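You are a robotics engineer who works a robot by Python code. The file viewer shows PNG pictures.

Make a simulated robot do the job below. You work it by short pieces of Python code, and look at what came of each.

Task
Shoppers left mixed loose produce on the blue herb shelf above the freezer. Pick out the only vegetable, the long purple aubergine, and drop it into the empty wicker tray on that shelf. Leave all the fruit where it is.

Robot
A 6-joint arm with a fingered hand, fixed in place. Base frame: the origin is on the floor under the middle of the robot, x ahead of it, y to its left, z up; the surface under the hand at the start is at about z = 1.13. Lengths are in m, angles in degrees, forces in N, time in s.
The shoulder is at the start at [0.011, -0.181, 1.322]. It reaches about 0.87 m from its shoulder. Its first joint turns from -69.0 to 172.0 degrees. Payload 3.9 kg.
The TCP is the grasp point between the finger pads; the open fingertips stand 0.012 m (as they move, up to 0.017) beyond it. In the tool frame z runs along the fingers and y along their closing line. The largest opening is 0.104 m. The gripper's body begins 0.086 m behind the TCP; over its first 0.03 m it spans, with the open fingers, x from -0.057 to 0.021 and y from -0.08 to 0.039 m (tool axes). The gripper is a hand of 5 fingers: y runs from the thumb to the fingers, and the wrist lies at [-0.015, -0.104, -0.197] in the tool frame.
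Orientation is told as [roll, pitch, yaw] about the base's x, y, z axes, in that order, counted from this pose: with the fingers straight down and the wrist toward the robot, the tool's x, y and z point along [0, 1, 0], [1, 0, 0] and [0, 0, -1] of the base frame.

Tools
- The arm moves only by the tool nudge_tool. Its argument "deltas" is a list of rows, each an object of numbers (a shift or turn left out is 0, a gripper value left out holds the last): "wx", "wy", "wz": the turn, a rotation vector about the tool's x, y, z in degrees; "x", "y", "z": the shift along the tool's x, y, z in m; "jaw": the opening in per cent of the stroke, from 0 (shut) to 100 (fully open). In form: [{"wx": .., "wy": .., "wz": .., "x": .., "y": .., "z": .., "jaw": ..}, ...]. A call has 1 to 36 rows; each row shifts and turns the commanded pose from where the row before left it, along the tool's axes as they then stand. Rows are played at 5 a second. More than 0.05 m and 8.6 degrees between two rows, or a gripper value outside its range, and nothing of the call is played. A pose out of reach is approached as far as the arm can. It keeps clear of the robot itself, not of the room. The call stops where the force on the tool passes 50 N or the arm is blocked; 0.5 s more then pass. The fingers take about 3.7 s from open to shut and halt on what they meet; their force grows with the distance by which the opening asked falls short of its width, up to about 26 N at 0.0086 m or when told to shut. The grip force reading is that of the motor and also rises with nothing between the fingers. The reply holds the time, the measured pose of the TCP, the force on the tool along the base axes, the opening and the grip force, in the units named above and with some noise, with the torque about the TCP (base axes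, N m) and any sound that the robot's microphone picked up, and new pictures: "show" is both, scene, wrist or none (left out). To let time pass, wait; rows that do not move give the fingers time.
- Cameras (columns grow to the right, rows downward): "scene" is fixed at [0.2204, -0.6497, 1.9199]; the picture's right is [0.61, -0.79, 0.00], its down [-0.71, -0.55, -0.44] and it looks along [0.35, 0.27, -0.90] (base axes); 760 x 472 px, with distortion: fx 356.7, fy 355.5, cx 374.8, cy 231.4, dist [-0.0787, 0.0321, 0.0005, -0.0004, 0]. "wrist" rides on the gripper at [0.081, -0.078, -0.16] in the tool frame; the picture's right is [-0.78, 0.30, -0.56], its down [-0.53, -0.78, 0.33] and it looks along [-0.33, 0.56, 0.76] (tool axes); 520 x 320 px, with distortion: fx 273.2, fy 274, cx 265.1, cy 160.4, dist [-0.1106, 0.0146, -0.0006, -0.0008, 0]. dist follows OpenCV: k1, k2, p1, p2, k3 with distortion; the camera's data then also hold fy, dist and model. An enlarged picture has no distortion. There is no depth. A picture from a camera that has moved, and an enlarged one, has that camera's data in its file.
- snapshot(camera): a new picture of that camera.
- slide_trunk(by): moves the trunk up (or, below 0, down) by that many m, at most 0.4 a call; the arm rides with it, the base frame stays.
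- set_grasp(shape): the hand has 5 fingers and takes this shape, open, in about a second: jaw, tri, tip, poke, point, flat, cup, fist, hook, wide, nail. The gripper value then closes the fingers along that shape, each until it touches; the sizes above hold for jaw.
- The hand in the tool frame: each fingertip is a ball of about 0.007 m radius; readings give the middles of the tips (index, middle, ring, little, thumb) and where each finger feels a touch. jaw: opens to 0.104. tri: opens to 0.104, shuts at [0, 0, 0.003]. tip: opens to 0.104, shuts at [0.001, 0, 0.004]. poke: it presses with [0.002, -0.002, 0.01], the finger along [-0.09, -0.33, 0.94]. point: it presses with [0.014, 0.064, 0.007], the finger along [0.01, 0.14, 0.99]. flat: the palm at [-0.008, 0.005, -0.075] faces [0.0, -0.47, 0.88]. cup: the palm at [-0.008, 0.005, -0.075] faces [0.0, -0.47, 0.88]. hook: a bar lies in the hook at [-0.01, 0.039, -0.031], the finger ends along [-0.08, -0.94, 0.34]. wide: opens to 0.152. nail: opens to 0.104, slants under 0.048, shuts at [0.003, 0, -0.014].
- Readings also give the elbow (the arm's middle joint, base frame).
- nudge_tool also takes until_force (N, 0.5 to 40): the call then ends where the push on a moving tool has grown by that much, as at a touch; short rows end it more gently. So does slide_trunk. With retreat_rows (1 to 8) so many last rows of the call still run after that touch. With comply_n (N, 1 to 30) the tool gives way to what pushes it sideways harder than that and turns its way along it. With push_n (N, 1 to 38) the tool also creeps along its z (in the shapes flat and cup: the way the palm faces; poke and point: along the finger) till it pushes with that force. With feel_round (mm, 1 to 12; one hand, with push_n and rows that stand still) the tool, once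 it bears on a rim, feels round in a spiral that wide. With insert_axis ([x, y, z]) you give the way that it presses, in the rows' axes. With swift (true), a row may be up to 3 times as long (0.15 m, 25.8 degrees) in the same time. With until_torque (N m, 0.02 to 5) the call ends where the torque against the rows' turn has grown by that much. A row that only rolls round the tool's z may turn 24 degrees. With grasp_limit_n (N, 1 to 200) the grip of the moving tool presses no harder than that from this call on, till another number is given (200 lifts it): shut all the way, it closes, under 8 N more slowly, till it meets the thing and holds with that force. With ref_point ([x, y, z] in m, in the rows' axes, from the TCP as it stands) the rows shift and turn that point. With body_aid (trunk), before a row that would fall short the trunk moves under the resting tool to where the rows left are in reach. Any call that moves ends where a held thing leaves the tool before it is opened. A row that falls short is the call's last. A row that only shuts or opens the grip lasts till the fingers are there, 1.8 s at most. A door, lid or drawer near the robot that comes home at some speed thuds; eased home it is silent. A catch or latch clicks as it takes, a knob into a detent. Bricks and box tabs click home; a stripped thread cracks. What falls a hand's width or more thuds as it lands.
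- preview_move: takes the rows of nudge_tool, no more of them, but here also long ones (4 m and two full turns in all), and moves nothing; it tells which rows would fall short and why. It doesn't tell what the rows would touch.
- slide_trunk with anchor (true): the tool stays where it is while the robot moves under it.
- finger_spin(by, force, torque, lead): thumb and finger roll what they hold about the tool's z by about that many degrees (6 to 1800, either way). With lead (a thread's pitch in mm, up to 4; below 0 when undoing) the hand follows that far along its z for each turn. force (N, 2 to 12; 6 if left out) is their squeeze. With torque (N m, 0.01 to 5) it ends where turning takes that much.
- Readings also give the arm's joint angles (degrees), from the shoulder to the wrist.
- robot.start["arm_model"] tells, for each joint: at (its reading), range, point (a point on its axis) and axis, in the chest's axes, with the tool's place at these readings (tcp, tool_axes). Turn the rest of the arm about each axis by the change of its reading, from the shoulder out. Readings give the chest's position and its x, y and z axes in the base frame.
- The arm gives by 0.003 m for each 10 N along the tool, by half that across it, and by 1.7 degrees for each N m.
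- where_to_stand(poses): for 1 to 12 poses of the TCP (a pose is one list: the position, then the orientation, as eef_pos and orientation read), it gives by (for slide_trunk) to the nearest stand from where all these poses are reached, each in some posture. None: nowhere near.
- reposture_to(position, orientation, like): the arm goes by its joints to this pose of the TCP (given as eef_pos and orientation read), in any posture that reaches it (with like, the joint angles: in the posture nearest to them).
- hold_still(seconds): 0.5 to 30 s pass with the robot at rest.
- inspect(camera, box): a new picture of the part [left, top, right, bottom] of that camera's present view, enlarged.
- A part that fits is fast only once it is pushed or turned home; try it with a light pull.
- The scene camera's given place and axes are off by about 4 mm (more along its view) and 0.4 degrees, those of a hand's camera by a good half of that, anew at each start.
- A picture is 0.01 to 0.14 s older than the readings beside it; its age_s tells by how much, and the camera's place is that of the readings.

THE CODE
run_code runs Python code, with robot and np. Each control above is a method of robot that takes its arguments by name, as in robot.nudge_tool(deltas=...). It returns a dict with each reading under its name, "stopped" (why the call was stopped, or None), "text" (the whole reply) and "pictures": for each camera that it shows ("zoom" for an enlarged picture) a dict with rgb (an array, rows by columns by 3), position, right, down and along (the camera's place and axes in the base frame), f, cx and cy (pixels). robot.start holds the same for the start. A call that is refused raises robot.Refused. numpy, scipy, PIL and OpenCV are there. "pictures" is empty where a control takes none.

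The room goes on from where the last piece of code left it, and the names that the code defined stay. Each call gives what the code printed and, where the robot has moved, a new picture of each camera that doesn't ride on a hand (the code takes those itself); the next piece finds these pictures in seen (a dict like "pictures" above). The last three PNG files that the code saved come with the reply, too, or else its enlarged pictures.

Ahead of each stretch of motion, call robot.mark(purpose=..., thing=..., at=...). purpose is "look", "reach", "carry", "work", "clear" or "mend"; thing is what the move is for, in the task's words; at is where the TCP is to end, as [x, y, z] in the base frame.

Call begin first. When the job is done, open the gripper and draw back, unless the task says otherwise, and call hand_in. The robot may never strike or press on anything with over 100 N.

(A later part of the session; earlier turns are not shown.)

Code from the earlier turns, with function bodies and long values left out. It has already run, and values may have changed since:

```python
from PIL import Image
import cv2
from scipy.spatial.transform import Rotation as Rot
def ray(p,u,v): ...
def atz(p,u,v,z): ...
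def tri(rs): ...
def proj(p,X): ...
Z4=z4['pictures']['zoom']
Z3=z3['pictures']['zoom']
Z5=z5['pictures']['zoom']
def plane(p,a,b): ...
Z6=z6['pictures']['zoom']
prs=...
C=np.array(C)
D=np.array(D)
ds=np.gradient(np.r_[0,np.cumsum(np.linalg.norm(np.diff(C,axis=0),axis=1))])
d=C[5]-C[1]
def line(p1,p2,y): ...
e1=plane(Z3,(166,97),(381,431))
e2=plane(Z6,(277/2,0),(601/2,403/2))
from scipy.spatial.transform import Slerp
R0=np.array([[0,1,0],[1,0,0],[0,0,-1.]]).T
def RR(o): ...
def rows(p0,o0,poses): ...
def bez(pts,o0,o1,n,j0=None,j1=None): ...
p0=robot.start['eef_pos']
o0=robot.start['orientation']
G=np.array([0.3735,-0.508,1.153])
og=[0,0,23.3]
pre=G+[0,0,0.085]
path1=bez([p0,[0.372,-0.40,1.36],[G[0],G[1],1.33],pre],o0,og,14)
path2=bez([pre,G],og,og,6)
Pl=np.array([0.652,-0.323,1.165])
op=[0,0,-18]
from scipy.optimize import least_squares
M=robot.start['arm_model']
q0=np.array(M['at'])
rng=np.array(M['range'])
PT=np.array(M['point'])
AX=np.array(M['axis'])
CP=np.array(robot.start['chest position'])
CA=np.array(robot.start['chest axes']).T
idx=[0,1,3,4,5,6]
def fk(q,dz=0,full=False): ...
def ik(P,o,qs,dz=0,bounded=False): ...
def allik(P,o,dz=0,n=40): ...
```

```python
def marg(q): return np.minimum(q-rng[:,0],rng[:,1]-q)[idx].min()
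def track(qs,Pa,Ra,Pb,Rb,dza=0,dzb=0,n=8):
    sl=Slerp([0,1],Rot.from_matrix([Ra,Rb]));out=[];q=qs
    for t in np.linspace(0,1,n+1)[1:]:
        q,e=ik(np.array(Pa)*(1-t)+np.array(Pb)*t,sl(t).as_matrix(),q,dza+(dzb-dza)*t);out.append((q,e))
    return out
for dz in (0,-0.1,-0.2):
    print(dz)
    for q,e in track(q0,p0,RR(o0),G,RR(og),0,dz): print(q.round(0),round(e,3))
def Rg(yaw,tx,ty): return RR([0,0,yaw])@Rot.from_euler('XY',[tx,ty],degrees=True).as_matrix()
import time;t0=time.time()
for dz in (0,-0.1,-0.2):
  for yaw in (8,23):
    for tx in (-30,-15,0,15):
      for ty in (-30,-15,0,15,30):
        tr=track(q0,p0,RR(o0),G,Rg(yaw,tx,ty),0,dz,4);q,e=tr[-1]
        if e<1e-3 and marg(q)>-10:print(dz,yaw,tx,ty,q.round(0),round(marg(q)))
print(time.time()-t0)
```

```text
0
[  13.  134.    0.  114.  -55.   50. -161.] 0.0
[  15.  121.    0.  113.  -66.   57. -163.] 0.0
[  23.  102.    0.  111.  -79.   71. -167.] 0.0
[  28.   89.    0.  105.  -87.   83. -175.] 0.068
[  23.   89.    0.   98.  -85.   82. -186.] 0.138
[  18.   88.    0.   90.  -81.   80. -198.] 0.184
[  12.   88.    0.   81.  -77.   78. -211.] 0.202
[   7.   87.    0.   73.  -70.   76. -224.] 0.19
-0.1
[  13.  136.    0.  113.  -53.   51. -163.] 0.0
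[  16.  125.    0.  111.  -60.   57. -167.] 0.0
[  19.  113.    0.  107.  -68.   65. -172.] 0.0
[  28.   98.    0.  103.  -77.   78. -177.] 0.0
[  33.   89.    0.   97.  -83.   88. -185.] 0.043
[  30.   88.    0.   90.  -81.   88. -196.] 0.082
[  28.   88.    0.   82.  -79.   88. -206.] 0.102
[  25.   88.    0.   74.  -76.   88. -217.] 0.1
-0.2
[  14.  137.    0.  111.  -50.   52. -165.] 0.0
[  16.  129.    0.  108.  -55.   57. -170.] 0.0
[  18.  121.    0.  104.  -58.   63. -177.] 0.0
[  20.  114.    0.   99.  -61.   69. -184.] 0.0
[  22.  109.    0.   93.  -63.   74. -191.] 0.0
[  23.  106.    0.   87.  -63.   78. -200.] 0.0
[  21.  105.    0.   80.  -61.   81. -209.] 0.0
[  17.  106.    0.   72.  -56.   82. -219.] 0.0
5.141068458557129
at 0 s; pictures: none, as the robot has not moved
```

```python
AXn=AX/np.maximum(np.linalg.norm(AX,axis=1),1e-9)[:,None]
KK=[np.array([[0,-a[2],a[1]],[a[2],0,-a[0]],[-a[1],a[0],0]]) for a in AXn];KK2=[k@k for k in KK]
TCP=np.array(M['tcp']);TA=np.array(M['tool_axes']).T
def fkj(q,dz):
    R=CA.copy();t=CP+[0,0,dz];ps=[];ax=[]
    for i in idx:
        pi=R@PT[i]+t;ps.append(pi);ax.append(R@AXn[i])
        a=np.radians(q[i]-q0[i]);R=R@(np.eye(3)+np.sin(a)*KK[i]+(1-np.cos(a))*KK2[i]);t=pi-R@PT[i]
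    P=R@TCP+t;ax=np.array(ax);ps=np.array(ps)
    return P,R@TA,np.r_[np.cross(ax,P-ps).T*3,ax.T],ps
def ik2(P,Rt,qs,dz=0,it=30):
    q=np.array(qs,float)
    for k in range(it):
        p,R,J,_=fkj(q,dz);e=np.r_[(P-p)*3,cv2.Rodrigues(Rt@R.T)[0].ravel()]
        n=np.linalg.norm(e)
        if n<3e-4:break
        d=np.linalg.solve(J.T@J+(1e-4+0.02*n*n)*np.eye(6),J.T@e)
        d*=min(1,0.5/np.abs(d).max());q[idx]+=np.degrees(d)
    return q,n
seeds=[q0,[17,106,0,72,-56,82,141],[56,76,0,95,93,-111,-8],[64,72,0,70,-103,115,146],[22,111,0,93,125,-76,-20],[59,8,0,71,-3,-95,11],[59,23,0,70,-169,93,-174],[-20,130,0,80,110,-50,0],[0,110,0,60,-50,100,0]]
def sols(P,Rt,dz):
    out=[]
    for s in seeds:
        q,e=ik2(np.array(P),Rt,s,dz);q=(q+180)%360-180
        if e<1e-3 and marg(q)>2 and not any(np.abs(q-x).max()<2 for x in out):out.append(q)
    return out
t0=time.time();cand=[]
for dz in (0,-0.08,-0.15):
  for yaw in (23,-157):
    for tx in (-25,-12,0,12,25):
      for ty in (-25,-12,0,12,25):
        for q in sols(G,Rg(yaw,tx,ty),dz):
            cand.append((dz,yaw,tx,ty,q));print(dz,yaw,tx,ty,q.round(0),round(marg(q)),fkj(q,dz)[3][2].round(2))
print(time.time()-t0)
print(Rg(0,12,0)[:,2],Rg(0,0,12)[:,2])
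```

```text
[ 0.19 -0.44  1.44]
0 -157 12 -25 [-45. 139.   0.  69. 148. -95. 131.] 8 [ 0.21 -0.4   1.48]
0 -157 12 -12 [-37. 127.   0.  66. -53.  95. -47.] 20 [ 0.16 -0.45  1.46]
0 -157 12 -12 [-35. 137.   0.  85. 136. -86. 149.] 10 [ 0.17 -0.41  1.5 ]
0 -157 12 0 [-31. 127.   0.  76. -62.  89. -32.] 20 [ 0.14 -0.45  1.48]
0 -157 12 0 [-28. 134.   0.  98. 124. -81. 166.] 6 [ 0.15 -0.42  1.51]
0 -157 12 12 [-27. 127.   0.  85. -71.  85. -17.] 20 [ 0.13 -0.44  1.49]
0 -157 12 25 [-27. 130.   0.  92. -79.  81.  -1.] 17 [ 0.14 -0.43  1.5 ]
0 -157 12 25 [ -24.  132.    0.  117.   99.  -79. -158.] 14 [ 0.13 -0.43  1.51]
0 -157 25 -25 [-36. 120.   0.  60. -45.  96. -63.] 19 [ 0.14 -0.47  1.44]
0 -157 25 -25 [-34. 130.   0.  77. 144. -88. 131.] 17 [ 0.16 -0.43  1.48]
0 -157 25 -12 [-25. 116.   0.  72. -58.  90. -46.] 25 [ 0.1  -0.48  1.44]
0 -157 25 -12 [-21. 124.   0.  93. 128. -82. 152.] 20 [ 0.11 -0.46  1.48]
0 -157 25 0 [-17. 114.   0.  82. -70.  87. -30.] 28 [ 0.08 -0.48  1.44]
0 -157 25 12 [-13. 113.   0.  91. -81.  85. -14.] 30 [ 0.07 -0.49  1.44]
0 -157 25 25 [-14. 116.   0.  98. -89.  82.   3.] 31 [ 0.08 -0.48  1.46]
0 -157 25 25 [  -9.  109.    0.  123.   84.  -90. -155.] 17 [ 0.06 -0.49  1.42]
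-0.08 23 0 25 [ 30.  78.   0.  59. -72. 100. 145.] 15 [ 0.07 -0.51  1.2 ]
-0.08 23 0 25 [  1.  94.   0.  62. -43.  85. 137.] 30 [ 0.04 -0.51  1.27]
-0.08 23 12 0 [ 29.  83.   0.  77. -88.  96. 147.] 19 [ 0.06 -0.51  1.22]
-0.08 23 12 0 [ 15.  94.   0.  78. -75.  85. 146.] 26 [ 0.04 -0.51  1.27]
-0.08 23 12 12 [ -2. 103.   0.  69. -52.  81. 140.] 32 [ 0.05 -0.5   1.32]
-0.08 23 12 12 [  34.   80.    0.   92.   99. -102.   -8.] 13 [ 0.07 -0.51  1.21]
-0.08 23 12 12 [ 42.  73.   0.  67. -96. 110. 148.] 5 [ 0.1  -0.5   1.19]
-0.08 23 12 12 [  4. 109.   0.  89. 128. -75. -20.] 36 [ 0.04 -0.49  1.35]
-0.08 23 12 25 [-17. 108.   0.  60. -33.  85. 135.] 30 [ 0.07 -0.5   1.33]
-0.08 23 12 25 [-14. 119.   0.  73. 155. -77. -33.] 9 [ 0.08 -0.47  1.39]
-0.08 23 25 -25 [  7. 107.   0.  93. -87.  75. 148.] 24 [ 0.03 -0.5   1.34]
-0.08 23 25 -25 [  27.   78.    0.  117.   70. -106.  -14.] 9 [ 0.07 -0.5   1.19]
-0.08 23 25 -25 [  36.   77.    0.   94. -115.  106.  142.] 9 [ 0.08 -0.5   1.2 ]
-0.08 23 25 -25 [ 16.  94.   0. 118.  80. -89. -10.] 26 [ 0.03 -0.51  1.27]
-0.08 23 25 -12 [ -2. 112.   0.  83. -70.  75. 145.] 27 [ 0.05 -0.49  1.37]
-0.08 23 25 -12 [  3. 114.   0. 107. 105. -72. -12.] 33 [ 0.04 -0.48  1.38]
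-0.08 23 25 0 [-10. 115.   0.  74. -56.  77. 141.] 31 [ 0.07 -0.48  1.37]
-0.08 23 25 0 [ -7. 122.   0.  95. 126. -69. -20.] 25 [ 0.06 -0.46  1.41]
-0.08 23 25 12 [-19. 116.   0.  65. -43.  82. 138.] 31 [ 0.09 -0.48  1.37]
-0.08 23 25 12 [-16. 127.   0.  81. 144. -73. -27.] 20 [ 0.1  -0.45  1.42]
-0.08 23 25 25 [-29. 117.   0.  55. -29.  89. 137.] 26 [ 0.11 -0.48  1.36]
-0.08 23 25 25 [-27. 129.   0.  66. 160. -83. -33.] 4 [ 0.14 -0.44  1.42]
-0.08 -157 -12 0 [-43. 143.   0.  59. -60. 111. -43.] 4 [ 0.21 -0.38  1.42]
-0.08 -157 -12 12 [-38. 144.   0.  70. -66. 105. -30.] 3 [ 0.2  -0.37  1.44]
-0.08 -157 0 -12 [-40. 137.   0.  54. -53. 111. -53.] 4 [ 0.19 -0.41  1.41]
-0.08 -157 0 0 [-34. 137.   0.  66. -59. 104. -40.] 10 [ 0.17 -0.41  1.43]
-0.08 -157 0 12 [-29. 138.   0.  76. -66.  98. -26.] 9 [ 0.16 -0.4   1.44]
-0.08 -157 0 25 [-27. 140.   0.  85. -73.  94. -12.] 7 [ 0.16 -0.39  1.46]
-0.08 -157 12 -25 [ -39.  141.    0.   65.  148. -106.  130.] 6 [ 0.2  -0.39  1.42]
-0.08 -157 12 -12 [-30. 130.   0.  61. -53. 105. -50.] 10 [ 0.15 -0.43  1.41]
-0.08 -157 12 -12 [-28. 140.   0.  81. 139. -96. 146.] 7 [ 0.16 -0.4   1.45]
-0.08 -157 12 0 [-24. 130.   0.  72. -61.  98. -37.] 17 [ 0.13 -0.44  1.42]
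-0.08 -157 12 0 [-21. 139.   0.  93. 129. -90. 161.] 8 [ 0.13 -0.4   1.46]
-0.08 -157 12 12 [-20. 131.   0.  81. -68.  94. -23.] 16 [ 0.11 -0.43  1.44]
-0.08 -157 12 25 [-18. 133.   0.  90. -76.  90.  -8.] 14 [ 0.11 -0.42  1.45]
-0.08 -157 12 25 [ -15.  137.    0.  114.  108.  -85. -166.] 6 [ 0.11 -0.41  1.47]
-0.08 -157 25 -25 [-30. 124.   0.  56. -45. 106. -64.] 9 [ 0.13 -0.46  1.39]
-0.08 -157 25 -25 [-28. 134.   0.  73. 146. -98. 130.] 13 [ 0.15 -0.42  1.43]
-0.08 -157 25 -12 [-19. 121.   0.  68. -56.  99. -48.] 16 [ 0.1  -0.46  1.39]
-0.08 -157 25 -12 [-16. 130.   0.  88. 134. -90. 149.] 17 [ 0.1  -0.44  1.44]
-0.08 -157 25 0 [-11. 119.   0.  78. -66.  95. -33.] 20 [ 0.07 -0.47  1.4 ]
-0.08 -157 25 0 [ -8. 126.   0. 100. 121. -87. 166.] 6 [ 0.07 -0.45  1.43]
-0.08 -157 25 12 [ -7. 119.   0.  87. -75.  92. -19.] 23 [ 0.06 -0.47  1.4 ]
-0.08 -157 25 25 [ -6. 121.   0.  95. -83.  89.  -3.] 26 [ 0.06 -0.46  1.41]
-0.08 -157 25 25 [  -2.  120.    0.  120.   97.  -89. -161.] 11 [ 0.05 -0.47  1.41]
-0.15 23 -12 25 [ 25.  86.   0.  59. -54.  93. 142.] 22 [ 0.05 -0.51  1.16]
-0.15 23 0 12 [ 49.  76.   0.  65. -88. 108. 148.] 7 [ 0.09 -0.5   1.14]
-0.15 23 0 12 [ 13.  99.   0.  67. -53.  85. 141.] 30 [ 0.03 -0.51  1.23]
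-0.15 23 0 12 [ 35.  90.   0.  90. 113. -93. -11.] 22 [ 0.04 -0.51  1.19]
-0.15 23 0 12 [ 24. 100.   0.  89. 124. -83. -17.] 32 [ 0.02 -0.51  1.24]
-0.15 23 0 25 [ -4. 105.   0.  59. -32.  88. 136.] 27 [ 0.05 -0.5   1.26]
-0.15 23 0 25 [  51.   75.    0.   79.  107. -111.   -5.] 4 [ 0.1  -0.5   1.14]
-0.15 23 0 25 [ -1. 116.   0.  71. 156. -81. -32.] 8 [ 0.05 -0.48  1.32]
-0.15 23 12 -12 [ 15. 106.   0.  82. -72.  80. 144.] 28 [ 0.02 -0.5   1.27]
-0.15 23 12 -12 [  44.   77.    0.  106.   84. -109.  -11.] 6 [ 0.08 -0.5   1.14]
-0.15 23 12 -12 [  52.   74.    0.   82. -108.  112.  144.] 3 [ 0.1  -0.5   1.14]
-0.15 23 12 -12 [ 22. 104.   0. 106. 103. -81. -12.] 34 [ 0.01 -0.5   1.26]
-0.15 23 12 0 [  5. 110.   0.  73. -56.  81. 141.] 31 [ 0.03 -0.49  1.29]
-0.15 23 12 0 [  9. 117.   0.  94. 126. -74. -20.] 30 [ 0.02 -0.48  1.32]
-0.15 23 12 12 [ -5. 113.   0.  64. -42.  85. 138.] 30 [ 0.05 -0.49  1.3 ]
-0.15 23 12 12 [ -2. 123.   0.  80. 145. -77. -28.] 19 [ 0.05 -0.46  1.35]
-0.15 23 12 25 [-17. 114.   0.  54. -27.  92. 136.] 23 [ 0.08 -0.48  1.3 ]
-0.15 23 25 -25 [  5. 118.   0.  88. -74.  75. 143.] 29 [ 0.03 -0.47  1.33]
-0.15 23 25 -25 [  9. 120.   0. 112. 102. -73. -14.] 27 [ 0.02 -0.47  1.34]
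-0.15 23 25 -12 [ -2. 121.   0.  77. -60.  78. 140.] 26 [ 0.05 -0.47  1.34]
-0.15 23 25 -12 [  1. 128.   0.  99. 122. -70. -21.] 19 [ 0.04 -0.44  1.38]
-0.15 23 25 0 [-10. 122.   0.  68. -49.  83. 138.] 25 [ 0.07 -0.46  1.34]
-0.15 23 25 0 [ -7. 132.   0.  86. 138. -74. -27.] 15 [ 0.07 -0.43  1.39]
-0.15 23 25 12 [-18. 122.   0.  58. -38.  90. 137.] 25 [ 0.1  -0.46  1.33]
-0.15 23 25 12 [-16. 134.   0.  73. 151. -82. -31.] 13 [ 0.1  -0.42  1.38]
-0.15 23 25 25 [-28. 123.   0.  47. -25.  98. 137.] 17 [ 0.12 -0.46  1.32]
-0.15 -157 0 0 [-30. 141.   0.  59. -59. 112. -46.] 3 [ 0.17 -0.39  1.38]
-0.15 -157 0 12 [-25. 142.   0.  70. -65. 106. -33.] 5 [ 0.15 -0.39  1.4 ]
-0.15 -157 0 25 [-21. 143.   0.  80. -71. 100. -20.] 4 [ 0.14 -0.38  1.41]
-0.15 -157 12 -12 [ -26.  144.    0.   73.  141. -105.  141.] 3 [ 0.16 -0.38  1.4 ]
-0.15 -157 12 0 [-21. 135.   0.  65. -58. 106. -42.] 9 [ 0.12 -0.42  1.38]
-0.15 -157 12 0 [-19. 143.   0.  86. 134. -97. 155.] 4 [ 0.13 -0.38  1.41]
-0.15 -157 12 12 [-16. 135.   0.  75. -65. 100. -29.] 12 [ 0.11 -0.41  1.39]
-0.15 -157 12 12 [-14. 143.   0.  97. 125. -92. 169.] 3 [ 0.1  -0.38  1.42]
-0.15 -157 12 25 [-13. 137.   0.  85. -72.  96. -15.] 10 [ 0.1  -0.41  1.4 ]
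-0.15 -157 25 -25 [ -26.  138.    0.   64.  150. -107.  128.] 8 [ 0.15 -0.4   1.38]
-0.15 -157 25 -12 [-17. 127.   0.  61. -52. 106. -52.] 9 [ 0.1  -0.45  1.35]
-0.15 -157 25 -12 [-15. 136.   0.  80. 140. -98. 144.] 11 [ 0.1  -0.41  1.4 ]
-0.15 -157 25 0 [-10. 126.   0.  72. -60. 101. -39.] 14 [ 0.08 -0.45  1.36]
-0.15 -157 25 0 [ -7. 135.   0.  93. 130. -92. 159.] 12 [ 0.07 -0.42  1.4 ]
-0.15 -157 25 12 [ -5. 126.   0.  81. -68.  96. -25.] 19 [ 0.06 -0.45  1.37]
-0.15 -157 25 25 [ -3. 128.   0.  90. -76.  92. -10.] 19 [ 0.05 -0.44  1.38]
-0.15 -157 25 25 [   0.  132.    0.  113.  109.  -87. -169.] 3 [ 0.04 -0.43  1.4 ]
2.2909095287323
[-0.2079  0.     -0.9781] [ 0.      0.2079 -0.9781]
at 0 s; pictures: none, as the robot has not moved
```

```python
for c in cand:
    if c[0]==0 and abs(c[3])<=12: print(c[:4],c[4].round(0),round(marg(c[4])),fkj(c[4],0)[3][2].round(2))
Pl=np.array([0.630,-0.372,1.165])
print('place')
for dz in (0,-0.1):
  for yaw in (25,0,-21,-45,-66,-157):
    for tx in (0,12):
      for ty in (-12,0,12):
        for q in sols(Pl,Rg(yaw,tx,ty),dz):
            if q[1]>60:print(dz,yaw,tx,ty,q.round(0),round(marg(q)),fkj(q,dz)[3][2].round(2))
```

```text
(0, 23, 12, 12) [ 13.  83.   0.  71. -76.  87. 144.] 28 [ 0.05 -0.51  1.29]
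(0, 23, 12, 12) [  0.  91.   0.  71. -64.  78. 141.] 31 [ 0.04 -0.51  1.33]
(0, 23, 25, -12) [ -5. 103.   0.  87. -80.  70. 148.] 24 [ 0.05 -0.5   1.39]
(0, 23, 25, -12) [  23.   78.    0.   87. -106.   96.  147.] 19 [ 0.07 -0.51  1.27]
(0, 23, 25, 0) [-15. 108.   0.  78. -62.  70. 143.] 29 [ 0.07 -0.5   1.41]
(0, 23, 25, 0) [  26.   71.    0.  101.   79. -107.  -10.] 8 [ 0.09 -0.49  1.24]
(0, 23, 25, 0) [  32.   71.    0.   77. -109.  107.  146.] 8 [ 0.1  -0.49  1.25]
(0, 23, 25, 0) [ -9. 111.   0. 101. 112. -65. -14.] 36 [ 0.06 -0.49  1.44]
(0, 23, 25, 12) [-24. 111.   0.  69. -45.  73. 138.] 34 [ 0.09 -0.49  1.42]
(0, 23, 25, 12) [-21. 121.   0.  87. 138. -64. -26.] 26 [ 0.1  -0.47  1.47]
(0, -157, -12, -12) [-57. 141.   0.  49. -51. 110. -52.] 5 [ 0.24 -0.39  1.44]
(0, -157, -12, 0) [-51. 142.   0.  62. -57. 102. -38.] 5 [ 0.23 -0.39  1.46]
(0, -157, -12, 12) [-47. 143.   0.  71. -64.  96. -25.] 4 [ 0.23 -0.38  1.48]
(0, -157, 0, -12) [-47. 135.   0.  58. -51. 102. -49.] 12 [ 0.2  -0.42  1.46]
(0, -157, 0, -12) [-45. 144.   0.  77. 140. -93. 147.] 3 [ 0.22 -0.37  1.49]
(0, -157, 0, 0) [-41. 135.   0.  69. -58.  95. -35.] 12 [ 0.19 -0.42  1.48]
(0, -157, 0, 0) [-39. 144.   0.  90. 130. -86. 162.] 3 [ 0.2  -0.38  1.51]
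(0, -157, 0, 12) [-38. 136.   0.  78. -66.  89. -21.] 11 [ 0.18 -0.41  1.49]
(0, -157, 12, -12) [-37. 127.   0.  66. -53.  95. -47.] 20 [ 0.16 -0.45  1.46]
(0, -157, 12, -12) [-35. 137.   0.  85. 136. -86. 149.] 10 [ 0.17 -0.41  1.5 ]
(0, -157, 12, 0) [-31. 127.   0.  76. -62.  89. -32.] 20 [ 0.14 -0.45  1.48]
(0, -157, 12, 0) [-28. 134.   0.  98. 124. -81. 166.] 6 [ 0.15 -0.42  1.51]
(0, -157, 12, 12) [-27. 127.   0.  85. -71.  85. -17.] 20 [ 0.13 -0.44  1.49]
(0, -157, 25, -12) [-25. 116.   0.  72. -58.  90. -46.] 25 [ 0.1  -0.48  1.44]
(0, -157, 25, -12) [-21. 124.   0.  93. 128. -82. 152.] 20 [ 0.11 -0.46  1.48]
(0, -157, 25, 0) [-17. 114.   0.  82. -70.  87. -30.] 28 [ 0.08 -0.48  1.44]
(0, -157, 25, 12) [-13. 113.   0.  91. -81.  85. -14.] 30 [ 0.07 -0.49  1.44]
place
0 25 0 0 [-54. 145.   0.  63.  18.  38. 109.] 2 [ 0.25 -0.37  1.46]
0 25 0 12 [-63. 145.   0.  49.  27.  55. 112.] 2 [ 0.27 -0.37  1.42]
0 0 0 12 [-51. 143.   0.  69.  15.  29. 137.] 4 [ 0.24 -0.38  1.46]
-0.1 0 0 12 [-44. 145.   0.  60.   5.  42. 149.] 2 [ 0.22 -0.37  1.4 ]
at 0 s; pictures: none, as the robot has not moved
```

```python
TC=np.array([0.6855,-0.2364]);tu=np.array([0.206,0.528]);tu/=np.linalg.norm(tu);tv=np.array([tu[1],-tu[0]])
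seeds+= [[-54,145,0,63,18,38,109],[-50,130,0,70,-30,40,-130],[-50,130,0,70,60,30,100],[-50,130,0,80,-120,-30,-80]]
t0=time.time()
for s,l in ((-0.15,-0.02),(-0.05,-0.02),(0.05,-0.02)):
  P=np.r_[TC+s*tu+l*tv,1.17];print('P',P)
  for dz in (0,):
    for yaw in (25,0,-21,-45,-66,-90):
      for tx in (-24,-12,0,12):
        for ty in (0,12):
          ss=[q for q in sols(P,Rg(yaw,tx,ty),dz) if fkj(q,dz)[3][2][2]>1.27]
          if ss:print(yaw,tx,ty,' | '.join(str(q[idx].round().astype(int).tolist())+' m%d'%marg(q) for q in ss))
print(time.time()-t0)
```

```text
P [ 0.6123 -0.3689  1.17  ]
25 -24 0 [-43, 135, 94, 80, 23, 40] m11 | [-46, 144, 71, -127, -33, -100] m3
25 -24 12 [-50, 134, 80, 58, 39, 67] m12 | [-53, 144, 58, -129, -50, -88] m3
25 -12 0 [-45, 137, 83, 39, 24, 82] m9
25 -12 12 [-52, 138, 71, 38, 42, 92] m9
25 0 0 [-50, 143, 69, 14, 36, 110] m4
25 0 12 [-57, 143, 57, 23, 51, 111] m4
25 12 12 [76, 21, 42, 31, -105, -28] m9 | [79, 31, 25, -148, 97, 137] m16
0 -24 0 [-40, 138, 85, -65, -8, -157] m9
0 -24 12 [-42, 142, 79, -112, -17, -99] m5 | [-40, 143, 100, 132, 20, 16] m3
0 -12 0 [-41, 138, 89, 3, 1, 135] m9 | [-41, 138, 91, 10, -1, 128] m9
0 -12 12 [-40, 142, 96, 90, 8, 59] m5
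0 0 0 [-45, 144, 74, -12, 22, 155] m2
0 0 12 [-47, 140, 74, 9, 27, 140] m6
-21 -24 0 [-41, 142, 104, 14, -35, 141] m5
-21 -24 12 [-40, 134, 99, -6, -24, 158] m13
-21 -12 12 [-40, 142, 82, -55, 6, -143] m4 | [-39, 138, 98, 24, -13, 135] m8
P [ 0.6487 -0.2757  1.17  ]
25 12 12 [78, 11, 39, 25, -101, -22] m14 | [81, 21, 24, -152, 93, 144] m12
-90 0 0 [78, -6, 28, -40, -105, 85] m9
-90 12 0 [80, -2, 28, -27, -107, 84] m7
P [ 0.685  -0.1826  1.17  ]
25 12 0 [80, -2, 36, 9, -92, -21] m21
-45 12 0 [79, -9, 32, -22, -94, 48] m14
-66 0 0 [78, -13, 27, -39, -95, 72] m9
-66 12 0 [85, 1, 27, 157, 100, -121] m6
-90 -12 12 [80, -17, 15, -53, -95, 104] m6
-90 0 12 [78, -14, 24, -42, -98, 100] m8
-90 12 12 [78, -11, 30, -30, -101, 98] m11 | [76, -1, 45, 153, 109, -96] m6
1.9199492931365967
at 0 s; pictures: none, as the robot has not moved
```

```python
G=np.array([0.3755,-0.513,1.153]);YG=-156.7
def sig(q,dz=0):
    J=fkj(q,dz)[2];return np.linalg.svd(J,compute_uv=False)[-1]*np.sign(np.linalg.det(J))
qG,_=ik2(G,Rg(YG,0,0),[-41,135,0,69,-58,95,-35]);qU,_=ik2(G+[0,0,0.1],Rg(YG,0,0),qG)
print(qG,qU)
def eul(R): return Rot.from_matrix(R@R0.T).as_euler('xyz',degrees=True)
for t in np.linspace(0,1,9):
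    q=q0*(1-t)+qU*t;P,R,_,_=fkj(q,0);print(q.round(),P,eul(R).round(),round(sig(q),3))
# aubergine spheres in tool frame
AC=np.r_[[[0.3150,-0.390,1.157]],C];AR=np.r_[0.006,D/2]
AT=(AC-G)@Rg(YG,0,0)
hand=np.array([[x,y,0] for x,y in[(0.02,0.074),(-0.055,0.074),(0.012,-0.068),(-0.012,-0.068)]])
def clear(P,R):
    X=(P+AT@R.T)[:,:2]-TC;H=(P+hand@R.T)[:,:2]-TC
    return min((0.284-0.011-np.abs(X@tu)-AR).min(),(0.133-0.011-np.abs(X@tv)-AR).min(),(0.273-np.abs(H@tu)).min(),(0.122-np.abs(H@tv)).min())
res=[];t0=time.time()
for yaw in list(range(-190,-10,10)):
  best=[]
  for tx in (-12,0,12,24):
    for ty in (-10,0,10):
      R=Rg(yaw,tx,ty)
      for s in np.arange(-0.2,-0.09,0.015):
        for l in (-0.04,-0.025,-0.01,0,0.01,0.025,0.04):
          P=np.r_[TC+s*tu+l*tv,1.17];c=clear(P,R)
          if c<0.018:continue
          q,e=ik2(P,R,[-50,140,0,60,-45,70,-35-(yaw-YG)*0.9],0,15)
          if e<1e-3:best.append((marg(q),tx,ty,P,c,q))
  best.sort(key=lambda b:-b[0])
  for b in best[:2]:print(yaw,round(b[0],1),b[1],b[2],b[3],round(b[4],3),b[5].round(),round(sig(b[5]),3))
print(time.time()-t0)
```

```text
[-41.6064 135.0735   0.      67.9754 -58.4397  94.6597 -36.0695] [-32.8135 138.0168   0.      62.9857 -59.4303 106.2966 -42.425 ]
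[  12.  147.    0.  114.  -43.   46. -162.] [ 0.3723 -0.2342  1.3726] [-0. -0. -0.] -0.32
[   7.  146.    0.  108.  -45.   53. -147.] [ 0.3861 -0.2615  1.3605] [  5.   7. -17.] -0.346
[   1.  145.    0.  101.  -47.   61. -132.] [ 0.3987 -0.2915  1.3465] [  7.  14. -34.] -0.361
[  -5.  144.    0.   95.  -49.   68. -117.] [ 0.4088 -0.3245  1.3306] [  5.  20. -54.] -0.366
[ -10.  143.    0.   89.  -51.   76. -102.] [ 0.415  -0.3605  1.3132] [  1.  22. -75.] -0.364
[-16. 142.   0.  82. -53.  84. -87.] [ 0.4157 -0.3988  1.2952] [ -3.  21. -97.] -0.355
[-22. 140.   0.  76. -55.  91. -72.] [ 0.4096 -0.4383  1.278 ] [  -6.   16. -118.] -0.341
[-27. 139.   0.  69. -57.  99. -57.] [ 0.3961 -0.4771  1.2633] [  -5.    8. -138.] -0.323
[-33. 138.   0.  63. -59. 106. -42.] [ 0.3755 -0.513   1.253 ] [  -0.    0. -157.] -0.301
-170 -14.4 24 10 [ 0.6198 -0.3772  1.17  ] 0.029 [-74. 161.   0.  16. -18.  97. -23.] -0.053
-170 -15.9 24 10 [ 0.6253 -0.3632  1.17  ] 0.029 [-78. 163.   0.   8. -17. 101. -24.] -0.003
-160 -12.8 24 10 [ 0.6237 -0.3948  1.17  ] 0.021 [-73. 160.   0.  18. -20.  93. -34.] -0.062
-160 -14.2 24 10 [ 0.6292 -0.3808  1.17  ] 0.028 [-75. 161.   0.  14. -19.  96. -34.] -0.04
-150 -12.5 24 10 [ 0.633  -0.3984  1.17  ] 0.021 [-75. 159.   0.  15. -21.  92. -45.] -0.045
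-150 -13.9 24 10 [ 0.6385 -0.3844  1.17  ] 0.021 [-79. 161.   0.   7. -19.  96. -45.] 0.0
-70 -6.3 24 10 [ 0.6385 -0.3844  1.17  ] 0.023 [ -61.  153.    0.   40.  -18.   61. -124.] -0.176
-70 -7.9 24 10 [ 0.6439 -0.3705  1.17  ] 0.023 [ -62.  155.    0.   40.  -18.   62. -122.] -0.175
-60 -6.1 24 10 [ 0.6253 -0.3632  1.17  ] 0.02 [ -57.  153.    0.   49.  -18.   57. -132.] -0.216
-60 -6.6 24 10 [ 0.6346 -0.3668  1.17  ] 0.022 [ -60.  154.    0.   44.  -16.   59. -133.] -0.193
-50 -6.4 24 10 [ 0.6168 -0.3438  1.17  ] 0.024 [ -55.  153.    0.   54.  -17.   54. -141.] -0.235
-50 -7.1 24 10 [ 0.6308 -0.3492  1.17  ] 0.024 [ -58.  154.    0.   47.  -14.   57. -143.] -0.204
-40 -6.9 24 10 [ 0.6083 -0.3243  1.17  ] 0.019 [ -53.  154.    0.   58.  -15.   52. -151.] -0.25
-40 -7.6 24 10 [ 0.6222 -0.3298  1.17  ] 0.029 [ -57.  155.    0.   51.  -12.   55. -153.] -0.223
-30 -5.8 0 10 [ 0.6222 -0.3298  1.17  ] 0.022 [ -44.  153.    0.   76.  -39.   21. -141.] -0.191
-30 -6.0 12 10 [ 0.6222 -0.3298  1.17  ] 0.023 [ -49.  153.    0.   66.  -19.   36. -158.] -0.263
-20 -2.2 0 10 [ 0.6222 -0.3298  1.17  ] 0.022 [ -45.  149.    0.   77.  -24.   19. -166.] -0.187
-20 -2.5 -12 10 [ 0.6548 -0.3425  1.17  ] 0.022 [ -47.  149.    0.   76.  -34.    5. -158.] -0.077
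2.84896183013916
at 0 s; pictures: none, as the robot has not moved
```

```python
t0=time.time()
for tyg,ty in ((15,15),(15,22),(20,20),(20,28),(25,25)):
  AT=(AC-G)@Rg(YG,0,tyg)
  qg,e=ik2(G,Rg(YG,0,tyg),qG);print('grasp',tyg,ty,qg.round(),round(marg(qg)))
  for yaw in (-75,-60,-45,-30,-20):
    best=[]
    for tx in (0,10):
      R=Rg(yaw,tx,ty)
      for s in np.arange(-0.2,-0.07,0.01):
        for l in (-0.04,-0.025,-0.01,0,0.01,0.02,0.03):
          P=np.r_[TC+s*tu+l*tv,1.17];c=clear(P,R)
          if c<0.02:continue
          q,e=ik2(P,R,[-50,140,0,60,-25,50,-35-(yaw-YG)*0.9],0,15)
          if e<1e-3:best.append((marg(q),tx,ty,P,c,q))
    best.sort(key=lambda b:-b[0])
    for tx in (0,10):
      for b in [b for b in best if b[1]==tx][:1]:print(yaw,round(b[0],1),b[1],b[2],b[3],round(b[4],3),b[5].round(),round(sig(b[5]),3))
print(time.time()-t0)
```

```text
grasp 15 15 [-37. 137.   0.  79. -68.  88. -18.] 10
-75 -9.9 10 15 [ 0.6403 -0.3798  1.17  ] 0.02 [-53. 157.   0.  57. -40.  46. -98.] -0.25
-60 -11.9 0 15 [ 0.6289 -0.3539  1.17  ] 0.026 [-46. 159.   0.  71. -56.  33. -94.] -0.23
-60 -8.1 10 15 [ 0.6289 -0.3539  1.17  ] 0.025 [ -48.  155.    0.   66.  -38.   38. -112.] -0.254
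-45 -9.0 0 15 [ 0.6222 -0.3298  1.17  ] 0.029 [ -44.  156.    0.   77.  -52.   24. -111.] -0.192
-45 -6.4 10 15 [ 0.6222 -0.3298  1.17  ] 0.029 [ -46.  153.    0.   71.  -31.   32. -131.] -0.249
-30 -2.6 0 15 [ 0.6222 -0.3298  1.17  ] 0.021 [ -44.  150.    0.   78.  -34.   17. -145.] -0.17
-30 -3.2 10 15 [ 0.6222 -0.3298  1.17  ] 0.021 [ -47.  150.    0.   70.  -17.   30. -159.] -0.253
-20 -2.1 0 15 [ 0.6295 -0.3112  1.17  ] 0.029 [ -45.  149.    0.   79.  -12.   15. -174.] -0.166
-20 -4.5 10 15 [ 0.6295 -0.3112  1.17  ] 0.03 [ -50.  151.    0.   69.   -6.   31. -177.] -0.271
grasp 15 22 [-37. 137.   0.  79. -68.  88. -18.] 10
-75 -11.2 0 22 [ 0.6367 -0.3891  1.17  ] 0.02 [-48. 158.   0.  68. -62.  36. -75.] -0.234
-60 -9.6 0 22 [ 0.6382 -0.3575  1.17  ] 0.026 [-46. 157.   0.  73. -60.  26. -88.] -0.192
-60 -5.2 10 22 [ 0.6289 -0.3539  1.17  ] 0.024 [ -46.  152.    0.   71.  -41.   30. -107.] -0.229
-45 -5.5 0 22 [ 0.6222 -0.3298  1.17  ] 0.029 [ -42.  152.    0.   80.  -55.   17. -107.] -0.15
-45 -1.3 10 22 [ 0.6186 -0.3391  1.17  ] 0.02 [ -44.  148.    0.   75.  -30.   25. -132.] -0.217
-30 2.0 0 22 [ 0.6222 -0.3298  1.17  ] 0.021 [ -43.  145.    0.   82.  -23.   12. -156.] -0.132
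-30 0.5 10 22 [ 0.6222 -0.3298  1.17  ] 0.022 [ -47.  146.    0.   74.  -10.   25. -165.] -0.235
-20 -22.4 0 22 [ 0.6222 -0.3298  1.17  ] 0.021 [ -44.  142.    0.   84.    6.   12. -194.] -0.112
-20 -11.4 10 22 [ 0.6331 -0.3018  1.17  ] 0.03 [ -49.  150.    0.   72.    5.   28. -183.] -0.274
grasp 20 20 [-37. 138.   0.  83. -71.  87. -12.] 9
-75 -8.4 10 20 [ 0.6403 -0.3798  1.17  ] 0.02 [-50. 155.   0.  63. -43.  40. -92.] -0.249
-60 -10.2 0 20 [ 0.6382 -0.3575  1.17  ] 0.026 [-46. 157.   0.  72. -58.  28. -91.] -0.204
-60 -6.0 10 20 [ 0.6289 -0.3539  1.17  ] 0.025 [ -47.  153.    0.   70.  -40.   32. -108.] -0.238
-45 -6.5 0 20 [ 0.6222 -0.3298  1.17  ] 0.029 [ -43.  153.    0.   79.  -54.   19. -108.] -0.163
-45 -3.8 10 20 [ 0.6222 -0.3298  1.17  ] 0.029 [ -45.  151.    0.   74.  -30.   27. -131.] -0.228
-30 0.7 0 20 [ 0.6222 -0.3298  1.17  ] 0.021 [ -43.  146.    0.   80.  -27.   13. -152.] -0.144
-30 -0.5 10 20 [ 0.6222 -0.3298  1.17  ] 0.021 [ -47.  148.    0.   73.  -12.   27. -163.] -0.242
-20 -15.7 0 20 [ 0.6222 -0.3298  1.17  ] 0.02 [ -44.  143.    0.   82.   -1.   13. -188.] -0.135
-20 -9.0 10 20 [ 0.6331 -0.3018  1.17  ] 0.03 [ -50.  150.    0.   71.    2.   29. -181.] -0.276
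grasp 20 28 [-37. 138.   0.  83. -71.  87. -12.] 9
-75 -10.2 0 28 [ 0.646  -0.3927  1.17  ] 0.021 [-48. 157.   0.  70. -68.  31. -67.] -0.205
-60 -7.7 0 28 [ 0.6662 -0.3684  1.17  ] 0.023 [-49. 155.   0.  68. -56.  21. -91.] -0.16
-60 -2.7 10 28 [ 0.6289 -0.3539  1.17  ] 0.024 [ -44.  150.    0.   75.  -44.   23. -102.] -0.194
-45 -2.4 0 28 [ 0.6362 -0.3352  1.17  ] 0.03 [ -44.  149.    0.   79.  -49.   11. -112.] -0.115
-45 2.1 10 28 [ 0.6186 -0.3391  1.17  ] 0.021 [ -43.  145.    0.   79.  -28.   19. -133.] -0.182
-30 -5.8 0 28 [ 0.6222 -0.3298  1.17  ] 0.021 [ -43.  141.    0.   87.   -1.    5. -178.] -0.056
-30 -0.1 10 28 [ 0.6295 -0.3112  1.17  ] 0.028 [ -47.  146.    0.   79.    2.   20. -172.] -0.198
-20 -46.8 0 28 [ 0.6642 -0.3461  1.17  ] 0.021 [ -52.  145.    0.   75.   38.   18. -219.] -0.104
-20 -19.8 10 28 [ 0.6331 -0.3018  1.17  ] 0.029 [ -49.  147.    0.   76.   15.   25. -192.] -0.23
grasp 25 25 [-37. 139.   0.  86. -74.  85.  -6.] 8
-75 -7.1 10 25 [ 0.6403 -0.3798  1.17  ] 0.02 [-48. 154.   0.  67. -48.  34. -86.] -0.235
-60 -8.6 0 25 [ 0.6476 -0.3611  1.17  ] 0.026 [-47. 156.   0.  72. -60.  24. -87.] -0.175
-60 -4.0 10 25 [ 0.6289 -0.3539  1.17  ] 0.025 [ -45.  151.    0.   73.  -42.   27. -104.] -0.212
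-45 -4.0 0 25 [ 0.6222 -0.3298  1.17  ] 0.029 [ -42.  151.    0.   81.  -56.   14. -105.] -0.131
-45 -1.1 10 25 [ 0.6222 -0.3298  1.17  ] 0.029 [ -44.  148.    0.   77.  -28.   22. -132.] -0.201
-30 4.1 0 25 [ 0.6222 -0.3298  1.17  ] 0.021 [ -43.  143.    0.   84.  -15.    9. -164.] -0.106
-30 2.1 10 25 [ 0.6222 -0.3298  1.17  ] 0.021 [ -46.  145.    0.   76.   -5.   23. -168.] -0.222
-20 -35.8 0 25 [ 0.6222 -0.3298  1.17  ] 0.02 [ -44.  141.    0.   87.   20.   10. -208.] -0.067
-20 -15.3 10 25 [ 0.6331 -0.3018  1.17  ] 0.029 [ -49.  148.    0.   74.   10.   26. -187.] -0.257
0.6088488101959229
at 0 s; pictures: none, as the robot has not moved
```

```python
from scipy.interpolate import PchipInterpolator
def rowsR(p,R,poses):
    out=[];p=np.array(p,float)
    for q in poses:
        P=np.array(q[0],float);Rn=q[1]
        d=R.T@(P-p);wv=Rot.from_matrix(R.T@Rn).as_rotvec(degrees=True)
        r=dict(x=float(d[0]),y=float(d[1]),z=float(d[2]),wx=float(wv[0]),wy=float(wv[1]),wz=float(wv[2]))
        if len(q)>2 and q[2] is not None:r['jaw']=float(q[2])
        out.append(r);p=P;R=Rn
    return out
def check(q,poses,pr=True):
    for k,x in enumerate(poses):
        q,e=ik2(np.array(x[0]),x[1],q)
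        if pr:print(k+1,np.array(x[0]).round(3),eul(x[1]).round(),q[idx].round(),'m',round(marg(q),1),'s',round(sig(q),2),'' if e<1e-3 else 'ERR')
    return q
def maxstep(rs): return max(np.linalg.norm([r['x'],r['y'],r['z']]) for r in rs),max(np.linalg.norm([r['wx'],r['wy'],r['wz']]) for r in rs)
def trap(n,a=0.2):
    t=(np.arange(n)+0.5)/n;v=np.minimum(1,np.minimum(t,1-t)/a);return np.cumsum(v)/v.sum()
G=np.array([0.3745,-0.511,1.156]);RG=Rg(YG,0,20);AT=(AC-G)@RG
pre=G+[0,0,0.075]
qG,_=ik2(G,RG,qG);qU,_=ik2(pre,RG,qG)
path1=[]
for s in trap(25):
    P=np.array(p0)*(1-s)+pre*s
    P[1]=p0[1]+(pre[1]-p0[1])*(1-(1-s)**1.8);P[0]+=0.03*np.sin(np.pi*s)*(1-s);P[2]=p0[2]+(pre[2]-p0[2])*s**1.5
    path1.append((P,Rg(YG*s,0.1*(1-s)+8*np.sin(np.pi*s),20*(1-(1-s)**2))))
check(q0,path1);r1=rowsR(p0,RR(o0),path1);print(maxstep(r1))
for yaw in (-40,-35,-30):
  for tx in (0,5,10):
    for ty in (24,27):
      P=np.array([0.620,-0.335,1.17]);R=Rg(yaw,tx,ty)
      qa,_=ik2(P,R,[-44,146,0,78,-20,20,-150]);qb,_=ik2(P+[0,0,0.07],R,qa)
      print(yaw,tx,ty,round(clear(P,R),3),qa[idx].round(),qb[idx].round())
print(robot.preview_move(deltas=rowsR(p0,RR(o0),path1+[(G,RG)]))['text'])
```

```text
1 [ 0.372 -0.24   1.371] [ 0.  0. -1.] [  12.  146.  114.  -45.   47. -161.] m 0.9 s -0.32 
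2 [ 0.373 -0.247  1.37 ] [ 1.  1. -3.] [  12.  145.  113.  -46.   48. -158.] m 1.7 s -0.32 
3 [ 0.376 -0.259  1.369] [ 2.  1. -7.] [  12.  144.  112.  -49.   50. -154.] m 3.0 s -0.32 
4 [ 0.379 -0.276  1.367] [  3.   2. -13.] [  11.  142.  110.  -52.   53. -149.] m 4.8 s -0.33 
5 [ 0.382 -0.296  1.364] [  5.   3. -20.] [  11.  140.  108.  -56.   56. -142.] m 7.0 s -0.33 
6 [ 0.385 -0.317  1.36 ] [  6.   4. -27.] [  10.  138.  106.  -60.   60. -134.] m 9.3 s -0.32 
7 [ 0.387 -0.338  1.356] [  8.   5. -35.] [  10.  135.  105.  -63.   63. -127.] m 11.6 s -0.32 
8 [ 0.389 -0.358  1.35 ] [  9.   6. -43.] [  10.  133.  103.  -67.   66. -119.] m 13.7 s -0.31 
9 [ 0.39  -0.376  1.345] [ 11.   7. -51.] [  10.  131.  102.  -71.   69. -111.] m 15.6 s -0.3 
10 [ 0.39  -0.394  1.339] [ 12.   7. -59.] [  10.  130.  102.  -74.   72. -104.] m 17.3 s -0.29 
11 [ 0.39  -0.41   1.332] [ 13.   8. -67.] [  9. 128. 101. -77.  74. -96.] m 18.7 s -0.28 
12 [ 0.389 -0.425  1.325] [ 14.   8. -74.] [  9. 127. 101. -80.  77. -88.] m 19.7 s -0.27 
13 [ 0.387 -0.439  1.317] [ 15.   8. -82.] [  8. 127. 101. -83.  79. -80.] m 20.3 s -0.27 
14 [ 0.386 -0.452  1.31 ] [ 16.   8. -90.] [  7. 127. 101. -85.  81. -72.] m 20.4 s -0.27 
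15 [ 0.384 -0.464  1.302] [ 17.   7. -98.] [  4. 127. 100. -86.  83. -65.] m 19.9 s -0.27 
16 [ 0.382 -0.475  1.293] [  18.    7. -106.] [  2. 128. 100. -87.  85. -57.] m 18.9 s -0.28 
17 [ 0.38  -0.484  1.284] [  18.    6. -114.] [ -2. 130.  98. -86.  86. -49.] m 17.4 s -0.29 
18 [ 0.378 -0.492  1.275] [  19.    5. -121.] [ -6. 131.  97. -85.  88. -42.] m 15.6 s -0.31 
19 [ 0.377 -0.499  1.266] [  19.    4. -129.] [-10. 133.  94. -83.  89. -36.] m 13.7 s -0.33 
20 [ 0.376 -0.505  1.256] [  20.    3. -137.] [-15. 135.  91. -80.  90. -30.] m 11.8 s -0.34 
21 [ 0.375 -0.508  1.247] [  20.    2. -144.] [-20. 137.  88. -77.  92. -25.] m 10.2 s -0.35 
22 [ 0.375 -0.51   1.24 ] [  20.    1. -150.] [-23. 138.  85. -74.  93. -22.] m 9.0 s -0.36 
23 [ 0.374 -0.511  1.235] [  20.    1. -154.] [-26. 139.  83. -72.  94. -20.] m 8.3 s -0.36 
24 [ 0.374 -0.511  1.232] [  20.    0. -156.] [-27. 139.  81. -71.  95. -19.] m 7.9 s -0.36 
25 [ 0.374 -0.511  1.231] [  20.    0. -157.] [-28. 139.  81. -71.  95. -18.] m 7.7 s -0.36 
(np.float64(0.022206065927712747), np.float64(8.199536881493009))
-40 0 24 0.022 [ -42.  148.   81.  -47.   13. -122.] [ -35.  148.   80.  -40.   21. -129.]
-40 0 27 0.022 [ -42.  146.   82.  -45.   10. -123.] [ -34.  146.   81.  -39.   18. -130.]
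-40 5 24 0.022 [ -43.  147.   79.  -32.   17. -135.] [ -36.  148.   77.  -30.   26. -138.]
-40 5 27 0.023 [ -43.  145.   81.  -30.   14. -138.] [ -36.  146.   78.  -28.   23. -138.]
-40 10 24 0.022 [ -45.  146.   76.  -22.   23. -144.] [ -38.  148.   73.  -22.   32. -143.]
-40 10 27 0.023 [ -44.  145.   78.  -19.   20. -146.] [ -38.  146.   75.  -21.   29. -144.]
-35 0 24 0.019 [ -42.  145.   82.  -34.   11. -140.] [ -35.  146.   80.  -31.   20. -143.]
-35 0 27 0.02 [ -42.  143.   83.  -29.    8. -146.] [ -35.  144.   81.  -29.   18. -145.]
-35 5 24 0.019 [ -44.  145.   79.  -22.   17. -150.] [ -37.  146.   77.  -23.   26. -149.]
-35 5 27 0.02 [ -43.  143.   81.  -18.   14. -155.] [ -36.  144.   78.  -21.   23. -151.]
-35 10 24 0.02 [ -45.  145.   76.  -15.   23. -156.] [ -39.  147.   72.  -17.   32. -153.]
-35 10 27 0.02 [ -45.  144.   78.  -11.   20. -159.] [ -38.  145.   74.  -14.   30. -154.]
-30 0 24 0.017 [ -43.  143.   83.  -19.   10. -161.] [ -36.  144.   80.  -22.   20. -157.]
-30 0 27 0.018 [ -43.  141.   86.   -9.    7. -171.] [ -35.  142.   81.  -18.   17. -161.]
-30 5 24 0.018 [ -44.  144.   80.  -12.   17. -165.] [ -38.  145.   76.  -16.   26. -161.]
-30 5 27 0.018 [ -44.  142.   82.   -5.   14. -172.] [ -37.  143.   78.  -13.   24. -163.]
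-30 10 24 0.018 [ -46.  145.   75.   -8.   24. -167.] [ -40.  146.   71.  -11.   33. -163.]
-30 10 27 0.018 [ -46.  143.   77.   -3.   22. -171.] [ -40.  144.   73.   -8.   31. -164.]
every row is in reach
fingertips at the last pose, as now bent (base frame): [[0.324, -0.539, 1.156], [0.317, -0.525, 1.15], [0.31, -0.509, 1.147], [0.304, -0.489, 1.16], [0.429, -0.487, 1.155]]
at 0 s; pictures: scene
```

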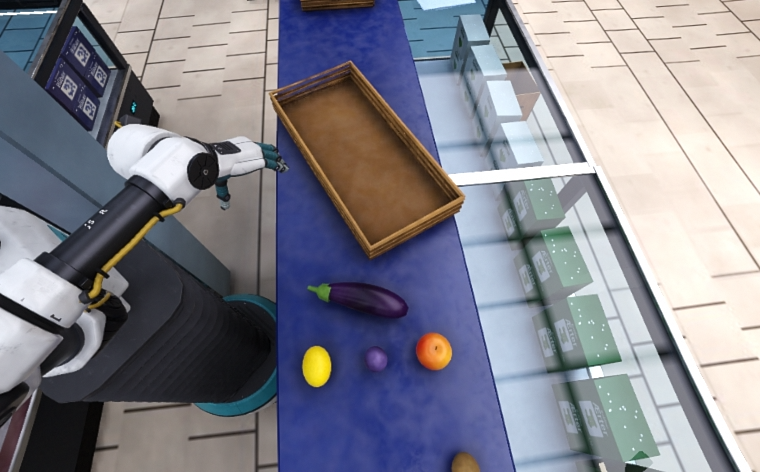

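```python
from math import comb
def curve(pts):
    pts=np.array(pts,float);T=np.linspace(0,1,400);m=len(pts)-1
    B=sum(comb(m,i)*((1-T)**(m-i)*T**i)[:,None]*pts[i] for i in range(m+1))
    L=np.r_[0,np.cumsum(np.linalg.norm(np.diff(B,axis=0),axis=1))];L/=L[-1]
    return lambda s:np.array([np.interp(s,L,B[:,i]) for i in range(3)])
Pl=np.array([0.622,-0.333,1.17]);RP=Rg(-35,5,26)
def carry(U,V,n=22):
    c=curve([U,[U[0]+0.02,U[1],1.275],[0.56,-0.48,1.28],[V[0],V[1]-0.03,1.275],V]);out=[]
    for s in trap(n):out.append((c(s),Rg(YG+(-35-YG)*s,5*s+4*np.sin(np.pi*s),20+6*s)))
    return out
U=G+[0,0,0.08];V=Pl+[0,0,0.075]
pc=carry(U,V);check(qU,pc)
for P,R in pc[::3]:print('low',((P+AT@R.T)[:,2]-AR).min())
print(maxstep(rowsR(U,RG,pc)))
full=path1[2::2]+[(G,RG),(U,RG)]+pc[1::2]+[(Pl+[0,0,0.035],RP),(Pl,RP),(Pl+[0,0,-0.01],RP),(Pl+[0,0,0.04],RP),(Pl+[-0.01,-0.01,0.09],RP),(Pl+[-0.06,-0.02,0.17],RP)]
print(len(full),robot.preview_move(deltas=rowsR(p0,RR(o0),full))['text'])
```

```text
1 [ 0.376 -0.511  1.238] [  20.    0. -156.] [-27. 140.  81. -71.  95. -19.] m 7.5 s -0.36 
2 [ 0.38  -0.511  1.243] [  20.    0. -154.] [-26. 140.  81. -71.  95. -21.] m 7.2 s -0.36 
3 [ 0.389 -0.509  1.249] [  20.    1. -150.] [-25. 141.  82. -72.  93. -24.] m 6.4 s -0.36 
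4 [ 0.402 -0.506  1.255] [  21.    2. -144.] [-25. 142.  82. -73.  90. -28.] m 5.4 s -0.36 
5 [ 0.42  -0.502  1.26 ] [  21.    3. -137.] [-24. 143.  83. -73.  86. -32.] m 4.3 s -0.36 
6 [ 0.437 -0.496  1.264] [  21.    4. -130.] [-23. 144.  83. -74.  81. -37.] m 3.5 s -0.36 
7 [ 0.455 -0.489  1.267] [  22.    4. -123.] [-23. 144.  83. -74.  77. -42.] m 2.8 s -0.35 
8 [ 0.472 -0.482  1.269] [  22.    5. -117.] [-23. 145.  83. -73.  72. -47.] m 2.3 s -0.34 
9 [ 0.489 -0.474  1.271] [  22.    6. -110.] [-23. 145.  83. -73.  68. -52.] m 2.0 s -0.34 
10 [ 0.505 -0.464  1.272] [  23.    6. -103.] [-23. 145.  82. -72.  63. -58.] m 1.7 s -0.33 
11 [ 0.521 -0.455  1.272] [ 23.   6. -96.] [-24. 146.  81. -70.  58. -64.] m 1.5 s -0.31 
12 [ 0.537 -0.444  1.273] [ 23.   7. -89.] [-25. 146.  80. -68.  54. -71.] m 1.3 s -0.3 
13 [ 0.552 -0.432  1.272] [ 24.   7. -82.] [-26. 146.  79. -65.  49. -78.] m 1.2 s -0.29 
14 [ 0.566 -0.42   1.271] [ 24.   7. -75.] [-27. 146.  78. -62.  45. -86.] m 1.1 s -0.27 
15 [ 0.58  -0.407  1.27 ] [ 24.   7. -68.] [-28. 146.  77. -57.  41. -94.] m 1.1 s -0.26 
16 [ 0.592 -0.392  1.268] [ 25.   6. -61.] [ -30.  146.   76.  -52.   37. -104.] m 1.0 s -0.25 
17 [ 0.603 -0.378  1.265] [ 25.   6. -54.] [ -32.  146.   76.  -45.   33. -115.] m 1.0 s -0.24 
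18 [ 0.613 -0.362  1.26 ] [ 25.   6. -48.] [ -33.  146.   76.  -37.   30. -126.] m 1.0 s -0.23 
19 [ 0.618 -0.349  1.255] [ 26.   5. -42.] [ -35.  146.   76.  -30.   28. -136.] m 1.0 s -0.23 
20 [ 0.621 -0.34   1.25 ] [ 26.   5. -38.] [ -36.  146.   76.  -25.   26. -144.] m 1.1 s -0.23 
21 [ 0.622 -0.335  1.246] [ 26.   5. -36.] [ -36.  146.   77.  -22.   25. -149.] m 1.3 s -0.22 
22 [ 0.622 -0.333  1.245] [ 26.   5. -35.] [ -37.  146.   77.  -21.   25. -150.] m 1.4 s -0.22 
low 1.2100835690299512
low 1.227027839986498
low 1.2392689905726764
low 1.2441340846037727
low 1.2444667340163669
low 1.2399442248030195
low 1.22707564183238
low 1.2167027576090919
(np.float64(0.01891554291287605), np.float64(6.958560565156683))
31 every row is in reach
fingertips at the last pose, as now bent (base frame): [[0.613, -0.38, 1.336], [0.604, -0.392, 1.328], [0.594, -0.406, 1.324], [0.581, -0.423, 1.335], [0.514, -0.318, 1.345]]
at 0 s; pictures: scene
```

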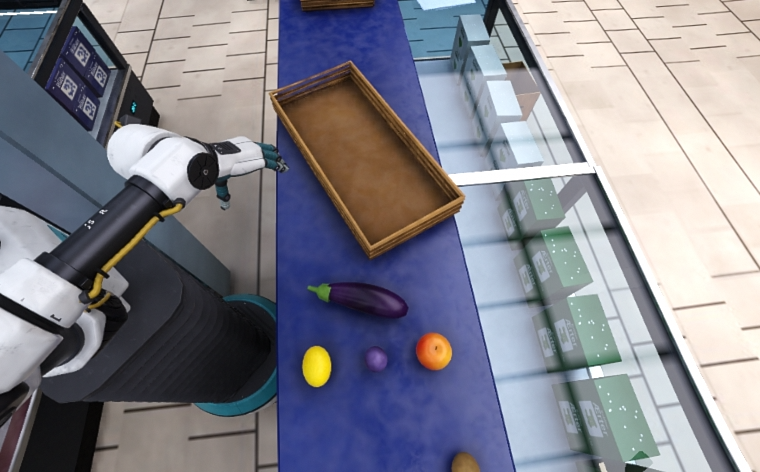

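```python
robot.mark(purpose='reach',thing='aubergine',at=G.tolist())
r=robot.nudge_tool(deltas=r1,show='wrist');print(r['text'])
cur=(pre.copy(),RG.copy())
W2=r['pictures']['wrist']
def save(p,name,k=2,pts=()):
    im=np.array(Image.fromarray(p['rgb']).resize((p['rgb'].shape[1]*k,p['rgb'].shape[0]*k),Image.LANCZOS))
    for X in pts:
        u=(proj(p,X)*k).astype(int);cv2.circle(im,(int(u[0]),int(u[1])),4,(255,0,0),-1)
    Image.fromarray(im).save(name)
save(W2,'w2.png',3,AC)
zz=robot.inspect(camera='scene',box=[270,210,470,390])['pictures']['zoom'];save(zz,'zz.png',1)
```

```text
time: 6.0
eef_pos: [0.3734, -0.5093, 1.2331]
orientation: [20.0, 0.0, -156.5]
force: [0.0, -0.6, 0.6]
ft_torque: [-0.02, 0.0, 0.0]
gripper_width: 0.1037
grip_force: 0.0
shape: jaw
fingertips: [[0.0063, 0.0578, 0.0027], [-0.0114, 0.0582, 0.0041], [-0.0279, 0.0595, 0.0], [-0.0429, 0.0564, -0.0191], [0.0007, -0.0595, 0.002]]
joint angles: [-27.5, 139.9, 0.0, 81.4, -70.2, 95.6, -17.9]
elbow: [0.1557, -0.3924, 1.5341]
joints allow a turn about the tool's z of: [130.0, -80.0]
trunk travel left (down, up): [-0.424, 0.033]
chest position: [-0.0274, -0.004, 1.3211]
chest axes: [[1.0, 0.0, -0.0043], [0.0, 1.0, 0.0036], [0.0043, -0.0036, 1.0]]
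at 6 s; pictures: scene, w2.png, zz.png
```

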